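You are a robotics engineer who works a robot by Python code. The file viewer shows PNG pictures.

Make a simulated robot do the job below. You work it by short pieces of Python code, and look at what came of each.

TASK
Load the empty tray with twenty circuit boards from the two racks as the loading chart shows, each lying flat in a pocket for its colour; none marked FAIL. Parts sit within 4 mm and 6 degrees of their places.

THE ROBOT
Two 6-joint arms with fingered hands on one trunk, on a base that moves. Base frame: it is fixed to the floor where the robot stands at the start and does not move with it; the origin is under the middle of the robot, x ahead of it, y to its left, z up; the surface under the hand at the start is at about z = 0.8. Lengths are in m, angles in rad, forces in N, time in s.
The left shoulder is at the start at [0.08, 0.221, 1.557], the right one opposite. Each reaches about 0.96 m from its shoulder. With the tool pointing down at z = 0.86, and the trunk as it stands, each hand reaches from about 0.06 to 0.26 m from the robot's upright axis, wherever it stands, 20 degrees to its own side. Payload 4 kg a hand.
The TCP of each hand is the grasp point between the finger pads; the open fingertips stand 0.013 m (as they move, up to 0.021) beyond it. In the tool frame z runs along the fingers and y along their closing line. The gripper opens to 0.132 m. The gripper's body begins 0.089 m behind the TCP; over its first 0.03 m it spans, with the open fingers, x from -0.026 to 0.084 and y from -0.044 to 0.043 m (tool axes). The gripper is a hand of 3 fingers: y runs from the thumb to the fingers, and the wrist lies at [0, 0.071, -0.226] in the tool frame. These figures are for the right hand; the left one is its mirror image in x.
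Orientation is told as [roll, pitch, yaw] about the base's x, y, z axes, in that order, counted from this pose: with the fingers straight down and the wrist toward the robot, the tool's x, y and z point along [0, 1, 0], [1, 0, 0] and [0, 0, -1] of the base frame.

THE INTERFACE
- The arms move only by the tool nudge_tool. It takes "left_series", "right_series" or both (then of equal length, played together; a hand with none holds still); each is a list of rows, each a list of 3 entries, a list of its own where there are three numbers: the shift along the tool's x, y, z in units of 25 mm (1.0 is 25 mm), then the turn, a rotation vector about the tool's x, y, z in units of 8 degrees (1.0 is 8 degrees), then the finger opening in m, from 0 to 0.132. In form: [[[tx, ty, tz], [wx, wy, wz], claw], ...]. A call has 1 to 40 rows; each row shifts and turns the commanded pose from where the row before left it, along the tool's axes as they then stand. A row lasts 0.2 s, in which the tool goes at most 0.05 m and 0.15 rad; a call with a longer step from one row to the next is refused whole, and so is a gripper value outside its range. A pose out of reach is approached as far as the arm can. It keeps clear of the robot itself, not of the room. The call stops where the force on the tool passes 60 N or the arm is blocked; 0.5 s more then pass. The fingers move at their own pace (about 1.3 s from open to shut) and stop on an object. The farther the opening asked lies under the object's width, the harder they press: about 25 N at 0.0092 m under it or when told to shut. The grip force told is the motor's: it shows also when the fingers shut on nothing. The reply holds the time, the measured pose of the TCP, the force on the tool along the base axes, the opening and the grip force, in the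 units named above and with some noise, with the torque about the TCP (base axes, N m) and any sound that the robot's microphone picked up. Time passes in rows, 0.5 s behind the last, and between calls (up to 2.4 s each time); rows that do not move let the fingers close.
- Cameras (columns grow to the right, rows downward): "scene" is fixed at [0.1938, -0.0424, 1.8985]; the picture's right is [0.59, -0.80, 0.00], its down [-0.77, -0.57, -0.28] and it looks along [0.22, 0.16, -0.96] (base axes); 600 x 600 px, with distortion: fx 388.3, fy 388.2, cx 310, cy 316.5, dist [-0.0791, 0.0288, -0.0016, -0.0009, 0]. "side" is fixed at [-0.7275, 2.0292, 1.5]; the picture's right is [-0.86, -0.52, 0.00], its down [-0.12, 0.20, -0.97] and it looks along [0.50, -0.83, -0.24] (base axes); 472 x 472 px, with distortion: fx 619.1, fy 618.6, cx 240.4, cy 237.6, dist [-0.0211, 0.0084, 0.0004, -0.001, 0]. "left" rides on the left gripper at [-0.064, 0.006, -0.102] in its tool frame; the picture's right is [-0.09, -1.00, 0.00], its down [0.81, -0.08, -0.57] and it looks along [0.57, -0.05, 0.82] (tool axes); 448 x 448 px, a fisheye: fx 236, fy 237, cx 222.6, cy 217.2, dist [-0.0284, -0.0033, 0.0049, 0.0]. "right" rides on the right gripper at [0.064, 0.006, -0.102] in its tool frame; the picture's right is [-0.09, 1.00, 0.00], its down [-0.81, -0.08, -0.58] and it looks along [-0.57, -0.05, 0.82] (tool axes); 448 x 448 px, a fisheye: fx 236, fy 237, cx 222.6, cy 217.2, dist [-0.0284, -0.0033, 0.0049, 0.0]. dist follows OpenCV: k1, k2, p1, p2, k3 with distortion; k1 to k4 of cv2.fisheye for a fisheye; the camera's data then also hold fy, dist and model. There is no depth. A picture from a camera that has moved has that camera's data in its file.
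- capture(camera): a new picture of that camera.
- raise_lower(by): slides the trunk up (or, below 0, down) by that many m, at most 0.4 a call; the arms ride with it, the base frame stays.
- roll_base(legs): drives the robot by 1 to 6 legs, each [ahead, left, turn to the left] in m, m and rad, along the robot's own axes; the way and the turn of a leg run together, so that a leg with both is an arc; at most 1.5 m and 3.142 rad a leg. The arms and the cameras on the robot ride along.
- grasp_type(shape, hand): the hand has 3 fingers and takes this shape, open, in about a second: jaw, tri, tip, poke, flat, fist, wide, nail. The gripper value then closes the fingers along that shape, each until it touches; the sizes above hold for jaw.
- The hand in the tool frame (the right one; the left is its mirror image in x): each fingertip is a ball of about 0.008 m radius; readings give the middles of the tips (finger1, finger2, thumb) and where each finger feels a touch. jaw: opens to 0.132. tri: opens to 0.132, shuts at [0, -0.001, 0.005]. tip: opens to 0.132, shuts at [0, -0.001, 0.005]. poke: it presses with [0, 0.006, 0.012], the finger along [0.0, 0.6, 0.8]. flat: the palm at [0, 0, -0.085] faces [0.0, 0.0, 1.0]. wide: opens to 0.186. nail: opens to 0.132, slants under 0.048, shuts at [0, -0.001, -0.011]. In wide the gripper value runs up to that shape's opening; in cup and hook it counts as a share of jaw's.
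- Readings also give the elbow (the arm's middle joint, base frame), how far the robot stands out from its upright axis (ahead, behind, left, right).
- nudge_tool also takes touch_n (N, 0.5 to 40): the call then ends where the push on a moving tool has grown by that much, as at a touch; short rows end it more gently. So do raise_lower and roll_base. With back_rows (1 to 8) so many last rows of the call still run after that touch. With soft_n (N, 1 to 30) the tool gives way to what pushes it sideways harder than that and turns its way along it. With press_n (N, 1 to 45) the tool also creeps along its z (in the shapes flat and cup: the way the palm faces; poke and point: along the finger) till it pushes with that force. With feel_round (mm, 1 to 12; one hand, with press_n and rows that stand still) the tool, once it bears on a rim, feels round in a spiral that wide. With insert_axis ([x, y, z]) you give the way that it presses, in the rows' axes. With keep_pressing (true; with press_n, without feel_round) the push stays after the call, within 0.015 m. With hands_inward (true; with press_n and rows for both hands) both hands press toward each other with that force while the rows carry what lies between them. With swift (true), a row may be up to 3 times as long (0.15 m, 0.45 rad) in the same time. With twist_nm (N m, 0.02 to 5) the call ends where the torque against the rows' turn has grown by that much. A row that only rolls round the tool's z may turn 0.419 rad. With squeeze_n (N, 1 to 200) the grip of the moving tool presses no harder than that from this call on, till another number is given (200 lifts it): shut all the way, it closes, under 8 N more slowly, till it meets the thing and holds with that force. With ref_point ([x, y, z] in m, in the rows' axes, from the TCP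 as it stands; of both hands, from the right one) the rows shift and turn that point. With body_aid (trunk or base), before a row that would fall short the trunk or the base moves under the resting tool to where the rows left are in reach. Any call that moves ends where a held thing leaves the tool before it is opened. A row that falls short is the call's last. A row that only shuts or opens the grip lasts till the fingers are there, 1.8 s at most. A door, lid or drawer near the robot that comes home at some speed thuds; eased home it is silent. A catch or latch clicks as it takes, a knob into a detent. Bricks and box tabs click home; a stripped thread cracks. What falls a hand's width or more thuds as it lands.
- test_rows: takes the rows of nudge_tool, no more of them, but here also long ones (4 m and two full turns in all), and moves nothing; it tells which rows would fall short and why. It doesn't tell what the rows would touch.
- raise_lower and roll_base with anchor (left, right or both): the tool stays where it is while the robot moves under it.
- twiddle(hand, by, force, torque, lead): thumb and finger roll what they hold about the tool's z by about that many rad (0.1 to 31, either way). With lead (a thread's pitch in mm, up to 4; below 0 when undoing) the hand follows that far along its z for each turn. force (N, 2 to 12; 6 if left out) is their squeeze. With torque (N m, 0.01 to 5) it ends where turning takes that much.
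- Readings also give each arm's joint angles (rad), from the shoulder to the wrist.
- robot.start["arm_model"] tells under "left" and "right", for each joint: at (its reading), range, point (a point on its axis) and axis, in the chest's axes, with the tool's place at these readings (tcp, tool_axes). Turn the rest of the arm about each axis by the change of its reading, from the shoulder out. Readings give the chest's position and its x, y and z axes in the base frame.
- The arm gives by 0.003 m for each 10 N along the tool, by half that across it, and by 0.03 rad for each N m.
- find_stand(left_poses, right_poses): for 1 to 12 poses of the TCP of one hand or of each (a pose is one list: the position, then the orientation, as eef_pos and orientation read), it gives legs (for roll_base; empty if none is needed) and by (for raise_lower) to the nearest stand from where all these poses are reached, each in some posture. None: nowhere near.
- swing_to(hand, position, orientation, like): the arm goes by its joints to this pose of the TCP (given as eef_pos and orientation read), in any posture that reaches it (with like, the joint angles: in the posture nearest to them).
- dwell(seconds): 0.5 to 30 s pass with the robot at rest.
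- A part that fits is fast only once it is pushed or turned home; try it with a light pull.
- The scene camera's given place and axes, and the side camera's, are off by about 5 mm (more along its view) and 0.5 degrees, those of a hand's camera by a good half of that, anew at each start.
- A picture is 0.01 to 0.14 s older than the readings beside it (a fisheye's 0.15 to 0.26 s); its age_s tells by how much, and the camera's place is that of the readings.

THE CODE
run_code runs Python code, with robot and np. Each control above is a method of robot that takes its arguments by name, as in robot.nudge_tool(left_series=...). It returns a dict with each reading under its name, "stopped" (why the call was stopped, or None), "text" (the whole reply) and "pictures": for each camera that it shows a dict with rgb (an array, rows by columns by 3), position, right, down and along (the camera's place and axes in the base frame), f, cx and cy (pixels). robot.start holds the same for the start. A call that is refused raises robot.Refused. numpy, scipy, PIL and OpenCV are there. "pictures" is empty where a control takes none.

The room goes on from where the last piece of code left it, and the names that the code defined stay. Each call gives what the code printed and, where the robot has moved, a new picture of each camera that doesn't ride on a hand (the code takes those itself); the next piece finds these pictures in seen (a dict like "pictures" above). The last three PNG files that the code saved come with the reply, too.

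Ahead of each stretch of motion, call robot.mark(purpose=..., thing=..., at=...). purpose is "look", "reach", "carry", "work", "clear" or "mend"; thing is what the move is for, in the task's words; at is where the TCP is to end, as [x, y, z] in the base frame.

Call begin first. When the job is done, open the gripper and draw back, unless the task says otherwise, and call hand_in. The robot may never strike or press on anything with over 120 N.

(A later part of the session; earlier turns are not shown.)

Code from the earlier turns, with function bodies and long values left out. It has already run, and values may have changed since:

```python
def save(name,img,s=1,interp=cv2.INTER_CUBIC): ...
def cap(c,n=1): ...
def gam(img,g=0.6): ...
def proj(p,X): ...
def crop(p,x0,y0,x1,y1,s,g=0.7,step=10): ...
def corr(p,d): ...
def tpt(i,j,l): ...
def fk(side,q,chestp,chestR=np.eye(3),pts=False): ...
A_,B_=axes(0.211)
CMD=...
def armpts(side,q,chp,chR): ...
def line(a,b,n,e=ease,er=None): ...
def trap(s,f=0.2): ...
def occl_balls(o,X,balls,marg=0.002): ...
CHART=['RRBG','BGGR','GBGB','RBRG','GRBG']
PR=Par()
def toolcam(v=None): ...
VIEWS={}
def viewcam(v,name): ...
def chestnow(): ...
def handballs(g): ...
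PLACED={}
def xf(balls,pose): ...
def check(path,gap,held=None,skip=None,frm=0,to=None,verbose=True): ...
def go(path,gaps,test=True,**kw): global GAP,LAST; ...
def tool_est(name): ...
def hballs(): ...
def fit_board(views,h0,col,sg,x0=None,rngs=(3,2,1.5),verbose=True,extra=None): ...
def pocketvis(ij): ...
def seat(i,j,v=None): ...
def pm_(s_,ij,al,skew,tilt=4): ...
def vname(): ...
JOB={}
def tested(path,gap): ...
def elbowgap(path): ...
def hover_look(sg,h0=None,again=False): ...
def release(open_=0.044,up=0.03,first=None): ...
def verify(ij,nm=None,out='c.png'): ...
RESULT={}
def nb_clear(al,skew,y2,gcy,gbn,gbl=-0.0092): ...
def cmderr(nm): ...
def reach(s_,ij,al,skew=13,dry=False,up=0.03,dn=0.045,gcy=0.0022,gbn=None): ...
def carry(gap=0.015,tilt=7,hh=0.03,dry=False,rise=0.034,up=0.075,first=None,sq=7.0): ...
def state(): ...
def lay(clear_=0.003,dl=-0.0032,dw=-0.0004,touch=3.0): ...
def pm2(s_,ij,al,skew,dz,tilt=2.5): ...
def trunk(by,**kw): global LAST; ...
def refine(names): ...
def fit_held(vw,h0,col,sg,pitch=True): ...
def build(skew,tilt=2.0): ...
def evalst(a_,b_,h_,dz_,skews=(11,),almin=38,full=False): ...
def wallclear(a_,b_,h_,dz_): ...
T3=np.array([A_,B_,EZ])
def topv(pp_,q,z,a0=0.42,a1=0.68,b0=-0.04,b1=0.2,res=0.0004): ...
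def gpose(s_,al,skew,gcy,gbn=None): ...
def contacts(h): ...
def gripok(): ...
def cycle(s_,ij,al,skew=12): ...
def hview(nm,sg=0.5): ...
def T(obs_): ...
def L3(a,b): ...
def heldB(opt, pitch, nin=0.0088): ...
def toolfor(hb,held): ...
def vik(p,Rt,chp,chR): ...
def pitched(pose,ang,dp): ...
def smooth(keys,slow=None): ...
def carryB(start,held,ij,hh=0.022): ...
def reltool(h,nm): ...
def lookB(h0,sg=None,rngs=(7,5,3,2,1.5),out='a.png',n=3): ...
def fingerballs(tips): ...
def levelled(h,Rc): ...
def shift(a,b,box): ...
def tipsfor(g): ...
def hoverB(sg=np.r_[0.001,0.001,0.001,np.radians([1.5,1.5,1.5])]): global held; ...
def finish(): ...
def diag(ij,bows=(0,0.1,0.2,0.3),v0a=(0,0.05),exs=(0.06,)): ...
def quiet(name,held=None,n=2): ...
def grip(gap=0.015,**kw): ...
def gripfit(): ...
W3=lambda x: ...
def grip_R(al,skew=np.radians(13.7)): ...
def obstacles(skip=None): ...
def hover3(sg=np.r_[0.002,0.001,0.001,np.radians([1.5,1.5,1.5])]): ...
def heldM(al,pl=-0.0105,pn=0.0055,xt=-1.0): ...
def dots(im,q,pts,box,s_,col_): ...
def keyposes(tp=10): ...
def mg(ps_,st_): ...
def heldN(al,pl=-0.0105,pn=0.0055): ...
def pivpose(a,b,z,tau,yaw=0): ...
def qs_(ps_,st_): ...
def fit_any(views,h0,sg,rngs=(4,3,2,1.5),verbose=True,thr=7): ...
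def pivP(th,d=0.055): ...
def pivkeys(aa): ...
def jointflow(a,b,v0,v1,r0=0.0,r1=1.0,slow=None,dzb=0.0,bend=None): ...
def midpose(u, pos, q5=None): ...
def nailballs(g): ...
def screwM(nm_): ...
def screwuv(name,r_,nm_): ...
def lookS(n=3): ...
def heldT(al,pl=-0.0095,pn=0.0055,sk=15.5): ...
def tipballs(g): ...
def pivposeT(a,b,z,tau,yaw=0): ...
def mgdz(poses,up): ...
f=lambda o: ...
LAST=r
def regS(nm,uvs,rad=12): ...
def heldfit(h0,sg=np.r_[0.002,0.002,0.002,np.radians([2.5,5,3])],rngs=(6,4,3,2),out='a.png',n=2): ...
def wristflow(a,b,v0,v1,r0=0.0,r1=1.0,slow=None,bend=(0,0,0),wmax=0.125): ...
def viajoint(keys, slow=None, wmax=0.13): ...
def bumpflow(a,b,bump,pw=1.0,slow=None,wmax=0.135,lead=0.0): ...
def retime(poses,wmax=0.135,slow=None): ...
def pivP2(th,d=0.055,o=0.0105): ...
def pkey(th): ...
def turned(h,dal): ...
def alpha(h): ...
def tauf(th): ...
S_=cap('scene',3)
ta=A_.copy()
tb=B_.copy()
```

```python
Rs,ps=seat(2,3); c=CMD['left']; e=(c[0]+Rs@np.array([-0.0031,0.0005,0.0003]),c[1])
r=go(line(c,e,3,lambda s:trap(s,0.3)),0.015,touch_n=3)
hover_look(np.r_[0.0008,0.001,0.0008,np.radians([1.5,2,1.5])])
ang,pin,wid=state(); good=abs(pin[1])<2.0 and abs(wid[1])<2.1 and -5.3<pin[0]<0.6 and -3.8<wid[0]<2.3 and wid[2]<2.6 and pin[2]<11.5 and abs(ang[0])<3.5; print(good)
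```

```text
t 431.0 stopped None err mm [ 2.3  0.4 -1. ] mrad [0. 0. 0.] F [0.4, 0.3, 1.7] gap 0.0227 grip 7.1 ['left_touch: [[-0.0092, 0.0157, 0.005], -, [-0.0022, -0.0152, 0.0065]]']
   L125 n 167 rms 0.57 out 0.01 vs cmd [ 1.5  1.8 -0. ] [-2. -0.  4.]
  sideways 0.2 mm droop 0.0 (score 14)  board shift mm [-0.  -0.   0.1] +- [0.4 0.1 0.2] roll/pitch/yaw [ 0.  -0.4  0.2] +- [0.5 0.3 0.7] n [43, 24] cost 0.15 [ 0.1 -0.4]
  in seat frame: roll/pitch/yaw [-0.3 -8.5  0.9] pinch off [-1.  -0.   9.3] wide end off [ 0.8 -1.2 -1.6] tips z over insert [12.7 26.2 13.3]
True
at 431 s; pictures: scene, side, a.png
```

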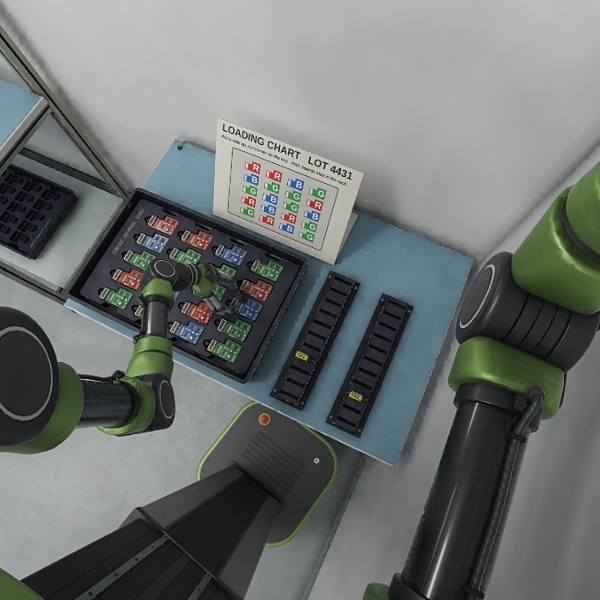

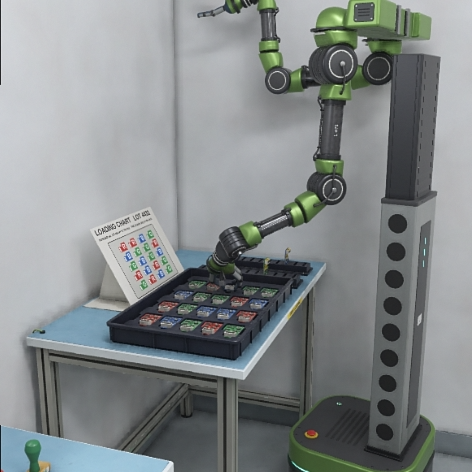

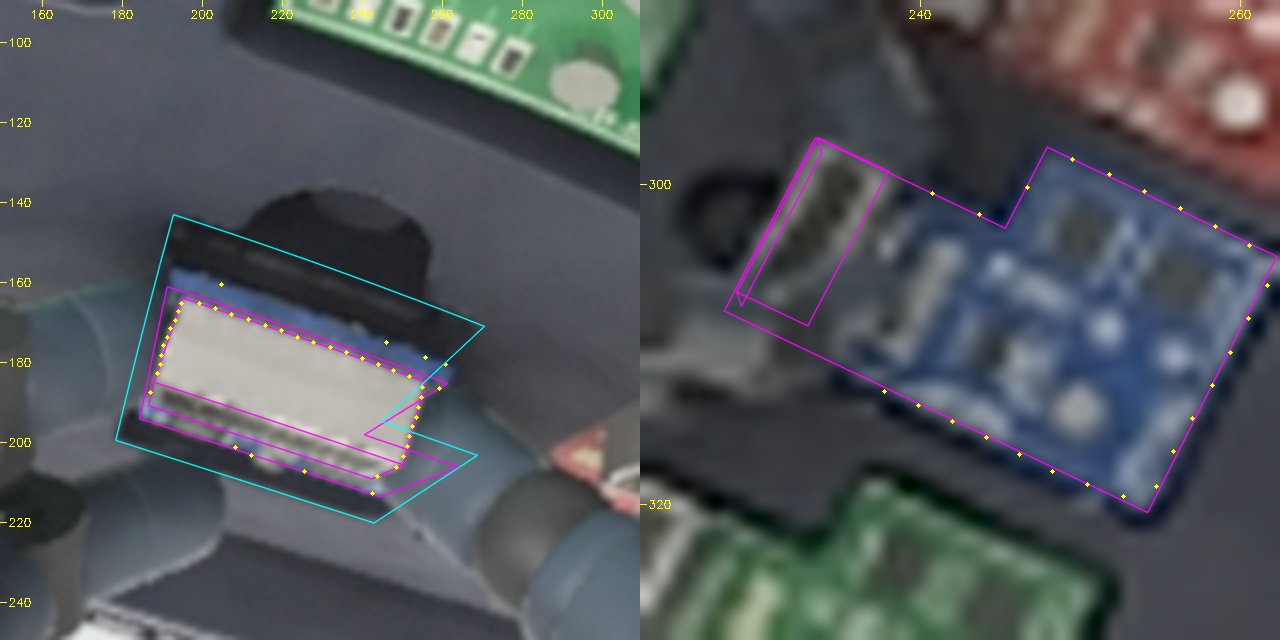

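```python
release()
print(RESULT[(2,3)])
```

```text
t 433.3 stopped None err mm [-0.2  0.  -0.6] mrad [ 2. -0.  1.] F [-0.4, 0.3, 0.1] gap 0.0441 grip 0.1 []
   L126 n 246 rms 0.51 out 0.01 vs cmd [ 1.3  0.5 -1.2] [-1. -1.  4.]
  board shift mm [ 0.2  1.3 -0.4] +- [0.3 0.1 0.3] roll/pitch/yaw [-0.2  0.1  2.4] +- [0.4 0.2 0.2] n [80, 22] cost 0.33 [ 0.1 -0.1]
[ 0.0002  0.0013 -0.0004 -0.0028  0.0011  0.0421]
at 433 s; pictures: scene, side, c.png
```

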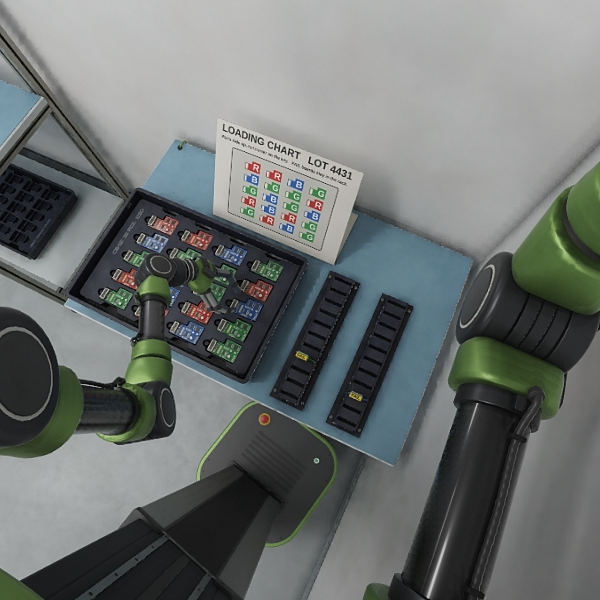

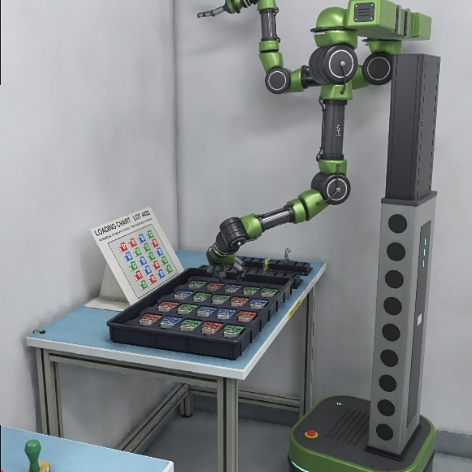

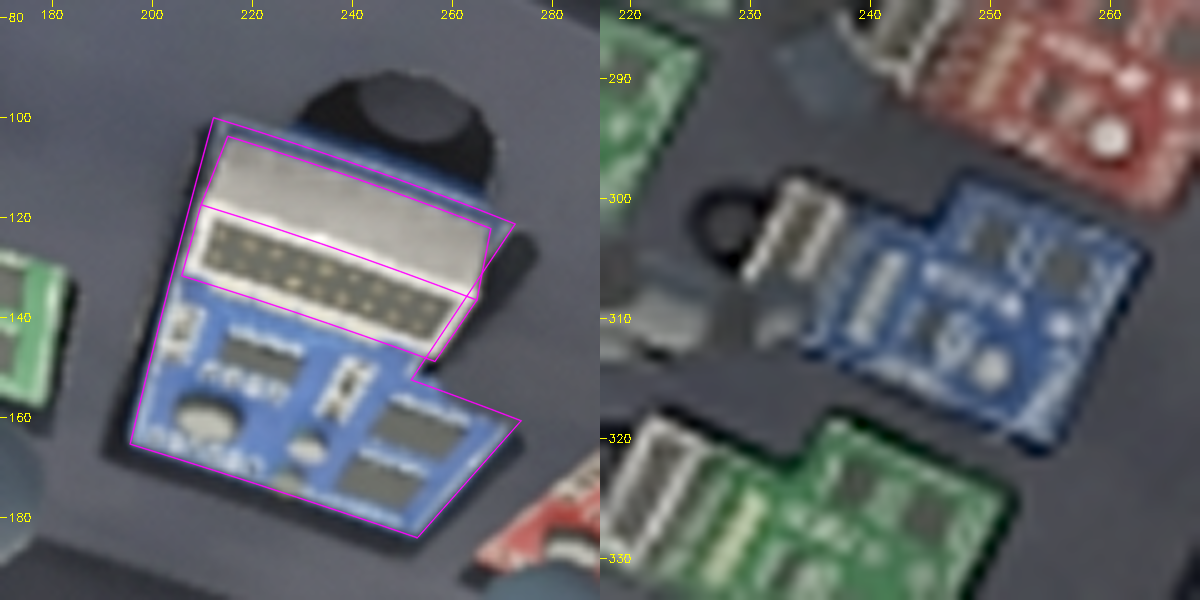

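```python
for ij_ in sorted(RESULT): print(ij_,PLACED[ij_],CHART[ij_[0]][ij_[1]],(RESULT[ij_][:3]*1000).round(1),np.degrees(RESULT[ij_][3:6]).round(1))
print(len(PLACED),all(PLACED[(i,j)]==CHART[i][j] for i in range(5) for j in range(4)))
cp_,cR=chestnow(); qs=corr(S_,PR.v['m_scene']); q0=np.array(LAST['left_joint angles']); print(q0)
pk_=np.array([seat(i,j)[1]+seat(i,j)[0]@[l_,w_,0] for i in range(5) for j in range(4) for l_,w_ in ((0,0),(-0.083,0.018),(-0.083,-0.034))])
tc=toolcam(); out=[]
for q0_ in (0.6,0.9,1.2,1.5):
  for q1_ in (-0.8,-0.6,-0.4,-0.2):
    for q3_ in (1.8,2.0,2.2,2.4):
        q=np.r_[q0_,q1_,0,q3_,q0[4],q0[5]-0.3,q0[6]-0.3]; P_,R_=fk('left',q,cp_,cR)[:2]
        X,rad=armpts('left',q,cp_,cR); balls=np.r_[np.c_[X,rad],xf(handballs(0.132),(P_,R_))]
        occ=occl_balls(qs['position'],pk_,balls,0.0).sum()
        if P_[2]>1.0: out.append((occ,np.abs(q-q0).sum().round(2),q0_,q1_,q3_,(T3@P_).round(2).tolist(),(T3@R_[:,2]).round(2).tolist(),round(elbowgap([(P_,R_)]),3)))
for o in sorted(out)[:14]: print(o)
```

```text
(0, 0) R R [-0.7 -0.4 -1.4] [-0.4  0.6  1.3]
(0, 1) R R [-1.7  0.6 -0.4] [-0.   0.2  1.5]
(0, 2) B B [-0.5 -0.6 -1.2] [-0.2  0.4  0.7]
(0, 3) G G [-0.3 -2.  -0.8] [0.  0.3 0.4]
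(1, 0) B B [-1.7  0.8 -0.4] [-0.3  0.1  2.1]
(1, 1) G G [-0.8  0.6 -1.6] [-0.4  0.7 -0.1]
(1, 2) G G [0.1 2.8 0.8] [-0.3 -0.9  0.5]
(1, 3) R R [ 0.6  1.2 -1. ] [-0.5  0.4  0.6]
(2, 1) B B [ 0.1  0.5 -0.9] [-0.4  0.3  0.8]
(2, 2) G G [-0.8  2.1 -0.9] [-0.2  0.4  2.6]
(2, 3) B B [ 0.2  1.3 -0.4] [-0.2  0.1  2.4]
(3, 0) R R [ 0.7  0.3 -0.6] [-0.2  0.3  2.1]
(3, 1) B B [ 0.2 -0.  -0.3] [-0.3  0.1  1.6]
(3, 2) R R [ 0.9  1.  -0.7] [-0.1  0.2  0.9]
(3, 3) G G [ 1.9  1.7 -0.5] [-0.1  0.   1. ]
(4, 0) G G [ 2.1  1.  -1.1] [-0.3  0.5  1. ]
(4, 1) R R [-0.9  0.9 -0.8] [-0.4  0.4  1.8]
(4, 2) B B [ 1.  -0.3 -0.5] [0.1 0.4 0.3]
(4, 3) G G [-0.7  0.1 -0.2] [0.  0.1 0.1]
20 True
[ 0.838 -0.117  0.     1.422  0.824 -1.112  2.688]
(np.int64(0), np.float64(2.02), 1.2, -0.2, 2.4, [0.37, 0.43, 1.19], [0.4, 0.03, -0.92], np.float64(0.184))
(np.int64(0), np.float64(2.12), 1.5, -0.2, 2.2, [0.29, 0.5, 1.11], [0.32, -0.03, -0.95], np.float64(0.191))
(np.int64(0), np.float64(2.3), 0.6, -0.8, 2.2, [0.15, 0.1, 1.0], [-0.33, -0.47, -0.82], np.float64(0.014))
(np.int64(0), np.float64(2.32), 1.5, -0.2, 2.4, [0.29, 0.51, 1.19], [0.37, 0.15, -0.92], np.float64(0.191))
(np.int64(1), np.float64(2.72), 1.5, -0.8, 2.2, [0.2, 0.19, 1.0], [0.16, -0.56, -0.82], np.float64(0.166))
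(np.int64(2), np.float64(1.92), 1.5, -0.2, 2.0, [0.28, 0.48, 1.04], [0.26, -0.21, -0.94], np.float64(0.191))
(np.int64(2), np.float64(2.12), 0.9, -0.8, 2.2, [0.17, 0.12, 1.0], [-0.18, -0.55, -0.82], np.float64(0.04))
(np.int64(2), np.float64(2.52), 1.5, -0.4, 2.4, [0.27, 0.43, 1.13], [0.32, -0.03, -0.95], np.float64(0.153))
(np.int64(3), np.float64(2.42), 1.2, -0.8, 2.2, [0.19, 0.16, 1.0], [-0.01, -0.58, -0.82], np.float64(0.102))
(np.int64(4), np.float64(1.82), 1.2, -0.2, 2.2, [0.37, 0.42, 1.11], [0.29, -0.12, -0.95], np.float64(0.184))
(np.int64(4), np.float64(2.52), 1.5, -0.6, 2.2, [0.23, 0.3, 1.02], [0.21, -0.39, -0.9], np.float64(0.146))
(np.int64(4), np.float64(2.62), 1.2, -0.8, 2.4, [0.22, 0.2, 1.06], [0.09, -0.44, -0.9], np.float64(0.102))
(np.int64(4), np.float64(2.92), 1.5, -0.8, 2.4, [0.22, 0.24, 1.06], [0.21, -0.39, -0.9], np.float64(0.166))
(np.int64(5), np.float64(2.32), 0.9, -0.8, 2.4, [0.21, 0.16, 1.06], [-0.05, -0.44, -0.9], np.float64(0.04))
at 433 s; pictures: none, as the robot has not moved
```

```python
qf=np.r_[1.22,-0.22,0,2.36,q0[4],q0[5]-0.3,q0[6]-0.3]; fin=tuple(fk('left',qf,cp_,cR)[:2]); c=CMD['left']
path=bumpflow(c,fin,[0,0,0,0.1,0,0,0],1.0,wmax=0.125,slow=lambda d:np.interp(d,[0,0.05,0.12],[0.02,0.03,0.042]))
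k_=check(path,0.044); k2_=check(path,0.132,frm=3); ok_,tt_=tested(path,0.132); print(tt_,elbowgap(path),[(T3@p_[0]).round(3).tolist() for p_ in path[::2]])
assert ok_ and k_[1]>0.015 and k2_[1]>0.03 and k_[0]>0.1
robot.mark(purpose='clear',thing='loaded tray',at=fin[0].tolist())
gaps=np.r_[0.044,0.044,np.full(len(path)-2,0.132)]
r=go(path,gaps)
S_=cap('scene',4); p=cap('left',3); save('a.png',gam(p['rgb'],0.7),2)
qs=corr(S_,PR.v['m_scene']); save('b.png',topv(S_,qs,0.834,0.17,0.66,-0.24,0.74,0.0007))
```

```text
rows 12 margin 0.21 hand [('conn', 29.0), ('insert', 32.8), ('table', 66.4)] board [] arm [('conn', 171.8)] right arm 0.288
rows 12 margin 0.21 hand [('conn', 71.0), ('insert', 74.5), ('rim', 106.0)] board [] arm [('conn', 171.8)] right arm 0.288
every row is in reach 0.1776479036957058 [[0.396, 0.258, 0.889], [0.41, 0.283, 0.92], [0.423, 0.321, 0.973], [0.423, 0.363, 1.04], [0.405, 0.4, 1.107], [0.371, 0.427, 1.162]]
t 436.1 stopped None err mm [-0.1  0.6  0.5] mrad [-7.  4. -4.] F [-0.2, -0.2, 0.3] gap 0.1316 grip 0.0 []
at 436 s; pictures: scene, side, a.png, b.png
```

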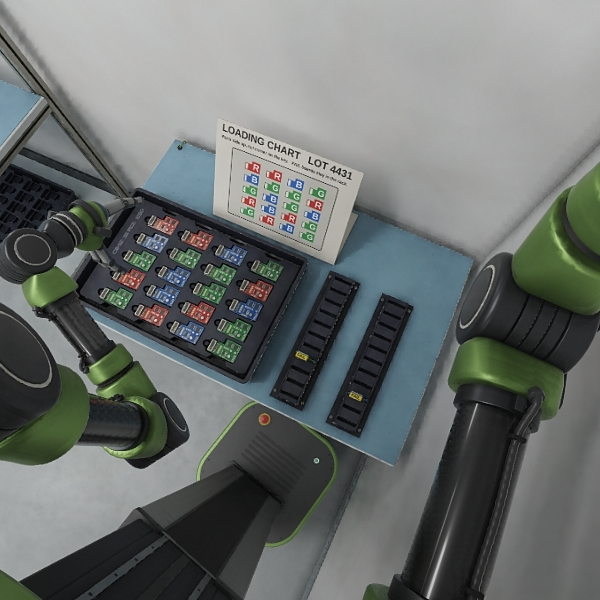

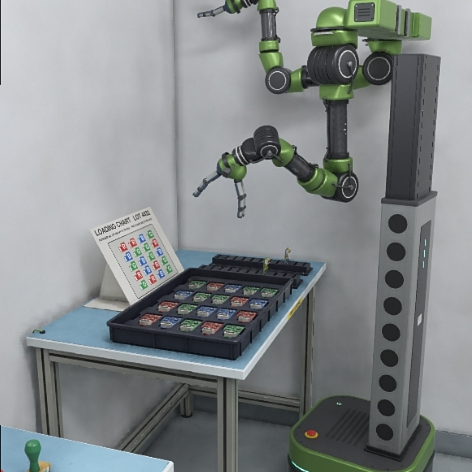

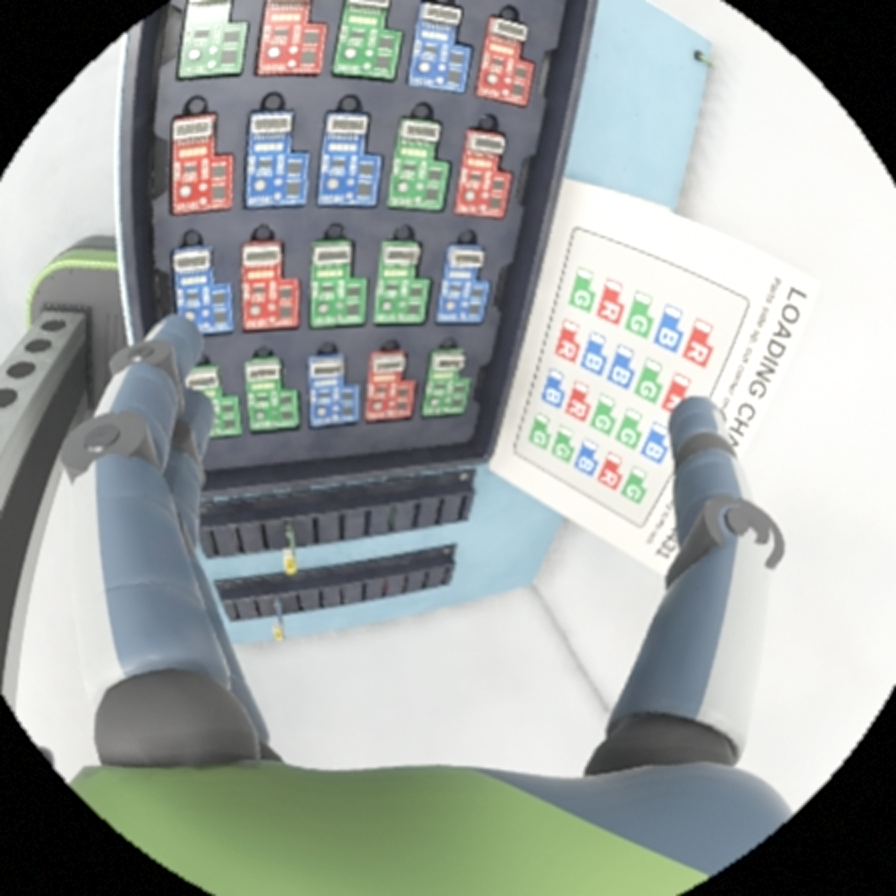

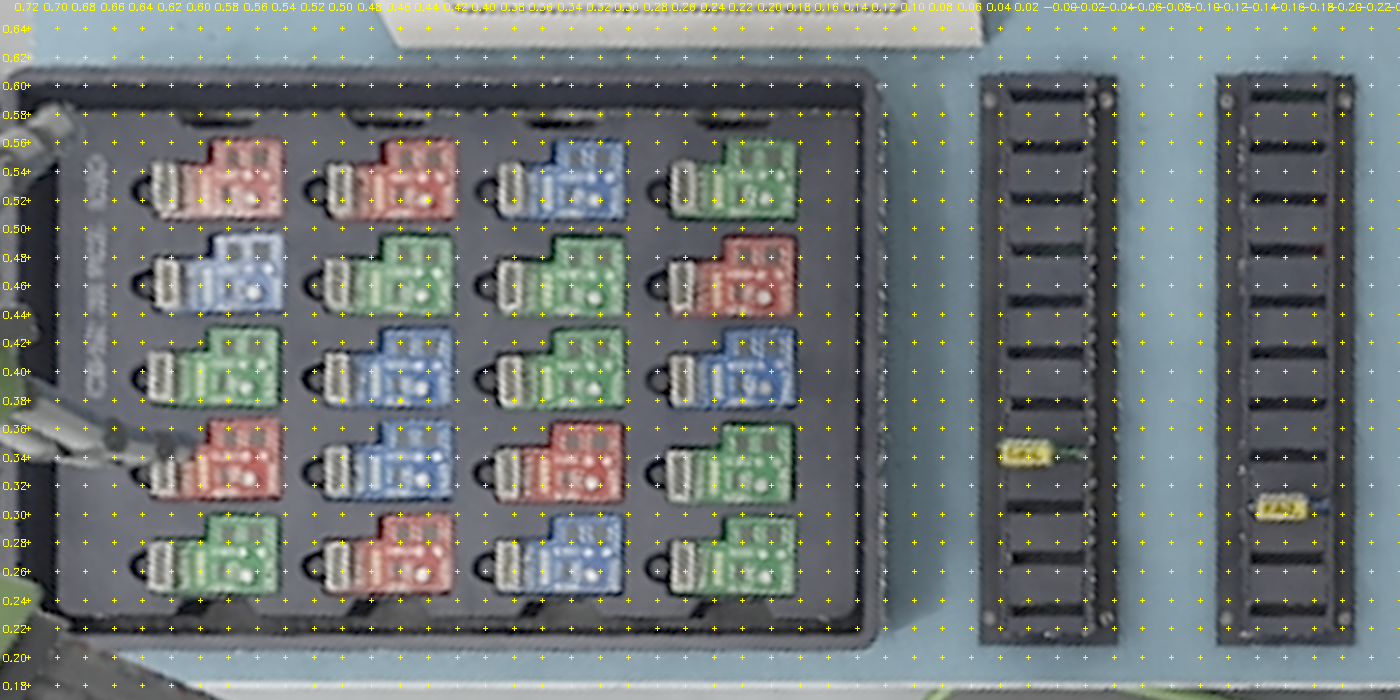

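```python
nm=vname()
try: quiet(nm,n=4)
except AssertionError as e: print(e)
p=VIEWS[nm]['p']; pe,Re=tool_est(nm); S_=cap('scene',5)
X,rad=armpts('left',LAST['left_joint angles'],*chestnow())
vw=[(p,viewcam(PR.v,nm),xf(fingerballs(LAST['left_fingertips']),(pe,Re)),0),(S_,corr(S_,PR.v['m_scene']),np.r_[xf(hballs(),(pe,Re)),np.c_[X,rad+0.008][:24]],0.1)]
for i in range(5):
    for j in range(4):
        h,x,EE,sd=fit_board(vw,seat(i,j),CHART[i][j],np.r_[0.003,0.003,0.003,np.radians([3,3,3])],rngs=(3,2,1.5),extra=pocketvis((i,j)),verbose=False)
        ctr=seat(i,j)[0].T@(h[1]+h[0]@[-0.0415,0,0]-seat(i,j)[1])+[0.0415,0,0]
        print((i,j),CHART[i][j],'mid off',(ctr*1000).round(1),'rot',np.degrees(x[3:6]).round(1),'sd',(sd[:3]*1000).round(1),np.degrees(sd[3:6]).round(1),[0 if e is None else len(e[1]) for e in EE])
s0=robot.start['pictures']['scene']['rgb']
save('a.png',np.concatenate([gam(s0[100:480,40:500],0.7),gam(S_['rgb'][100:480,40:500],0.7)],1),1.6)
d=dict(viewcam(PR.v,nm)); save('b.png',crop(p,70,0,290,230,4.5,0.8,20))
```

```text
L127 n 179 rms 0.80 out 0.03 vs cmd [ 2.5  0.3 -2.6] [-6.  2. -2.]
(0, 0) R mid off [ 1.1 -2.  -1.8] rot [-0.3 -1.   1. ] sd [0.6 0.9 1.9] [1.6 2.2 1. ] [43, 18]
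(0, 1) R mid off [-0.9 -1.5 -1.6] rot [ 0.8 -0.   0.7] sd [0.4 0.9 1.9] [1.6 1.5 0.8] [46, 19]
(0, 2) B mid off [ 0.1 -1.8 -1.3] rot [ 1.  -1.4  0.9] sd [0.5 0.8 1.5] [1.7 1.1 0.8] [38, 19]
(0, 3) G mid off [ 0.1 -2.9 -1.7] rot [-1.1 -1.4  0.2] sd [0.5 0.6 1. ] [1.7 1.  0.7] [38, 24]
(1, 0) B mid off [-1.1 -1.3 -1.8] rot [ 0.1 -0.7  2. ] sd [0.7 0.8 2.2] [1.9 2.6 1. ] [34, 16]
(1, 1) G mid off [ 1.2  0.1 -0.8] rot [ 0.4  1.8 -0.7] sd [0.3 0.8 1.9] [2.3 1.5 0.8] [40, 14]
(1, 2) G mid off [ 0.   1.1 -0.8] rot [-0.4 -1.7  0.5] sd [0.4 0.8 1.5] [2.2 1.1 0.8] [41, 11]
(1, 3) R mid off [ 1.3  0.  -2. ] rot [-0.   0.3  0.2] sd [0.5 0.8 1. ] [2.1 1.  0.9] [28, 15]
(2, 0) G mid off [ 2.  -0.5  1.9] rot [ 0.9  0.4 -0.5] sd [0.6 0.6 2.1] [2.1 1.7 0.7] [39, 24]
(2, 1) B mid off [ 1.1 -0.3 -0.1] rot [0.5 2.2 0. ] sd [0.3 0.5 2. ] [2.  1.6 0.6] [49, 23]
(2, 2) G mid off [-0.   0.1  0.1] rot [ 0.6 -1.2  2.3] sd [0.3 0.6 1.2] [1.9 1.  0.6] [51, 22]
(2, 3) B mid off [ 0.7 -1.  -1. ] rot [ 0.2 -0.   2. ] sd [0.4 0.6 1. ] [1.9 0.9 0.7] [40, 25]
(3, 0) R mid off [ 0.4 -1.8  2.7] rot [0.7 0.1 1. ] sd [0.6 0.6 2.1] [2.4 1.7 0.8] [26, 19]
(3, 1) B mid off [ 0.6 -1.7  1.2] rot [0.4 1.7 1.1] sd [0.3 0.4 2. ] [2.2 1.7 0.6] [38, 17]
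(3, 2) R mid off [1.6 0.  1.8] rot [ 0.3 -1.4  0.4] sd [0.3 0.4 1.2] [2.  1.  0.5] [61, 28]
(3, 3) G mid off [ 2.3  0.9 -0.3] rot [ 0.1 -0.5  0.8] sd [0.4 0.6 1. ] [2.  1.  0.7] [39, 18]
(4, 0) G mid off [ 1.3 -0.8  2.9] rot [-0.3  1.   0.5] sd [0.5 0.6 2.1] [2.3 1.7 0.7] [32, 24]
(4, 1) R mid off [ 0.  -1.2  1.9] rot [0.4 0.7 1.4] sd [0.3 0.4 1.7] [2.2 1.5 0.6] [49, 24]
(4, 2) B mid off [ 1.5 -1.7  1.5] rot [ 0.4 -1.3  0.3] sd [0.3 0.7 1.3] [2.3 1.4 0.8] [28, 18]
(4, 3) G mid off [-0.2 -1.3  0.4] rot [ 0.4 -0.9 -0.1] sd [0.4 0.6 1. ] [2.3 1.2 0.7] [13, 28]
at 436 s; pictures: a.png, b.png
```

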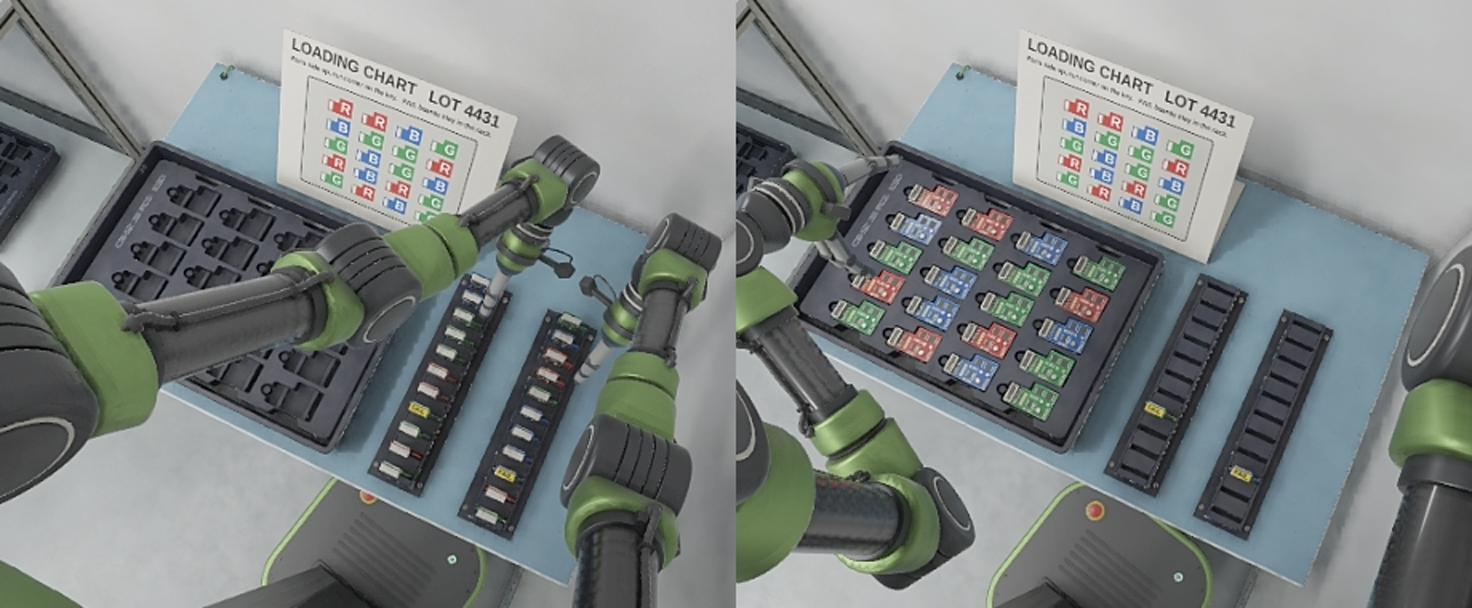

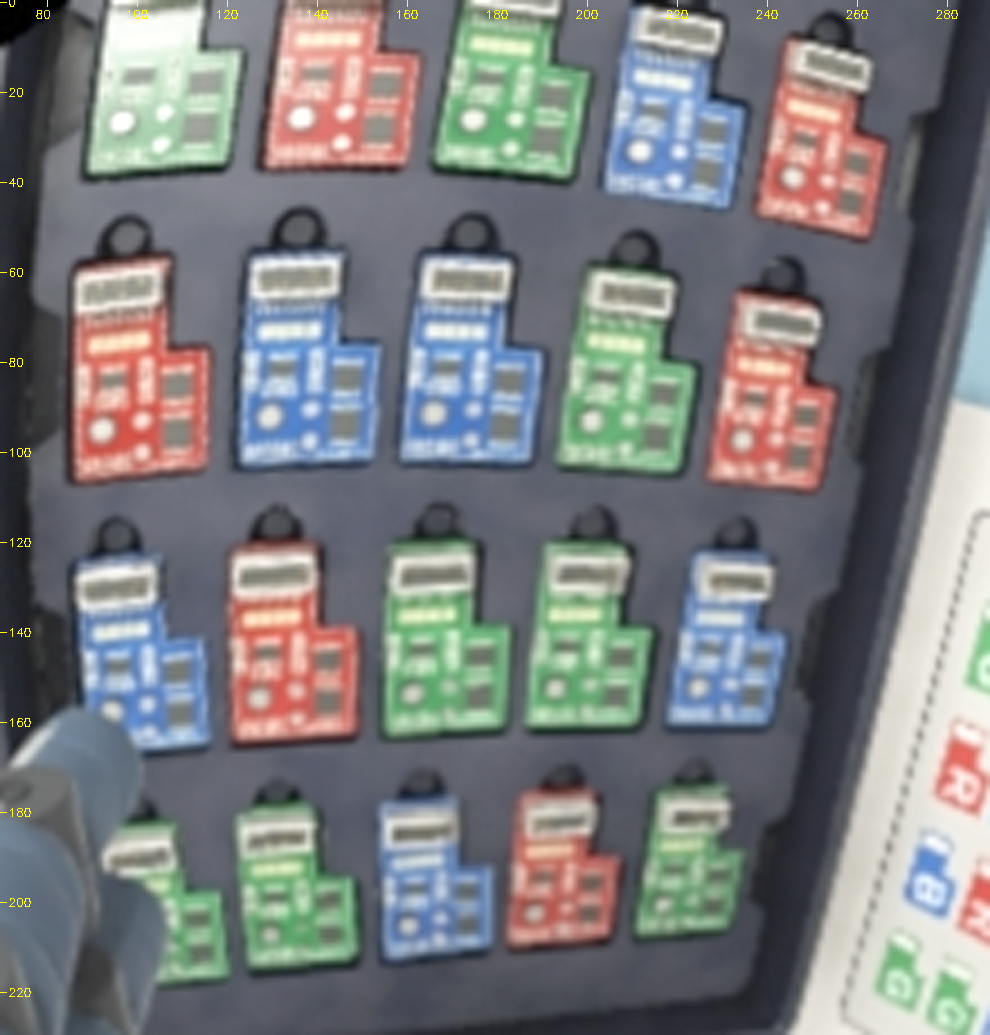

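```python
ims=[]
for ij_ in ((1,2),(2,0)):
    Rs,ps=seat(*ij_); mid=ps+Rs@[-0.04,0,0]; cands=[]
    for k_,w_ in VIEWS.items():
        if w_['cam']!='left' or not w_['E'].get(('tray',)): continue
        if ij_==(1,2) and w_['r']['time']<298: continue
        if ij_==(2,0) and w_['r']['time']<100: continue
        q_=viewcam(PR.v,k_); cs=np.array([ps+Rs@np.array(v_) for v_ in ([0,0.018,0],[0,-0.018,0],[-0.083,0.018,0],[-0.083,-0.034,0])]); uv=proj(q_,cs)
        if (np.hypot(*(uv-[222,217]).T)<232).all() and uv.min()>8 and uv[:,1].max()<360 and uv.max()<440:
            pe_,Re_=tool_est(k_)
            if not occl_balls(q_['position'],cs,xf(fingerballs(w_['r']['left_fingertips']),(pe_,Re_)),0).any(): cands.append((np.linalg.norm(q_['position']-mid),k_))
    cands.sort(); print(ij_,[(round(d,3),k_,VIEWS[k_]['r']['time']) for d,k_ in cands[:4]])
    use=[k_ for _,k_ in cands[:2]]
    vv=[hview(k_,0.3) for k_ in use]+[vw[1]]
    h,x,EE,sd=fit_board(vv,seat(*ij_),CHART[ij_[0]][ij_[1]],np.r_[0.003,0.003,0.003,np.radians([3,3,3])],rngs=(4,3,2),extra=pocketvis(ij_))
    cc=np.clip(proj(vv[0][1],mid).astype(int),60,387); ims.append(crop(vv[0][0],*np.r_[cc-60,cc+60],6,0.6,20))
save('a.png',np.concatenate(ims,1))
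```

```text
(1, 2) [(np.float64(0.215), 'L97', 329.8), (np.float64(0.223), 'L99', 333.7), (np.float64(0.467), 'L127', 436.1)]
  board shift mm [-0.8  0.2 -1.4] +- [0.5 0.7 0.4] roll/pitch/yaw [-0.1  0.5 -0.4] +- [0.5 0.2 0.5] n [37, 49, 9] cost 0.06 [-0.2 -0.1 -0.  -0. ]
(2, 0) []
  board shift mm [ 1.8 -2.3  1.5] +- [1.8 0.9 2.6] roll/pitch/yaw [-0.1  1.  -0.9] +- [2.4 2.2 1. ] n [20] cost 0.04 []
at 436 s; pictures: a.png
```

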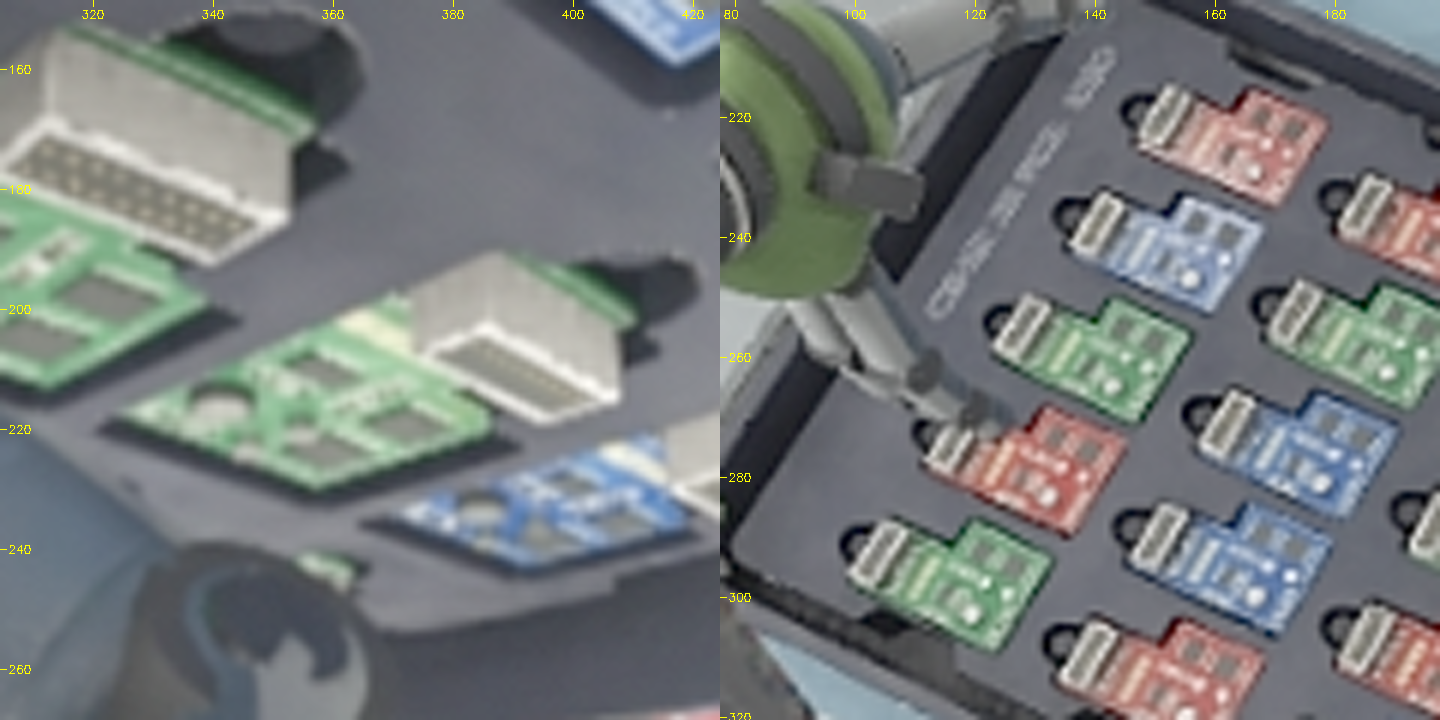

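Request:
hand_in()

```text
Handed in.
```

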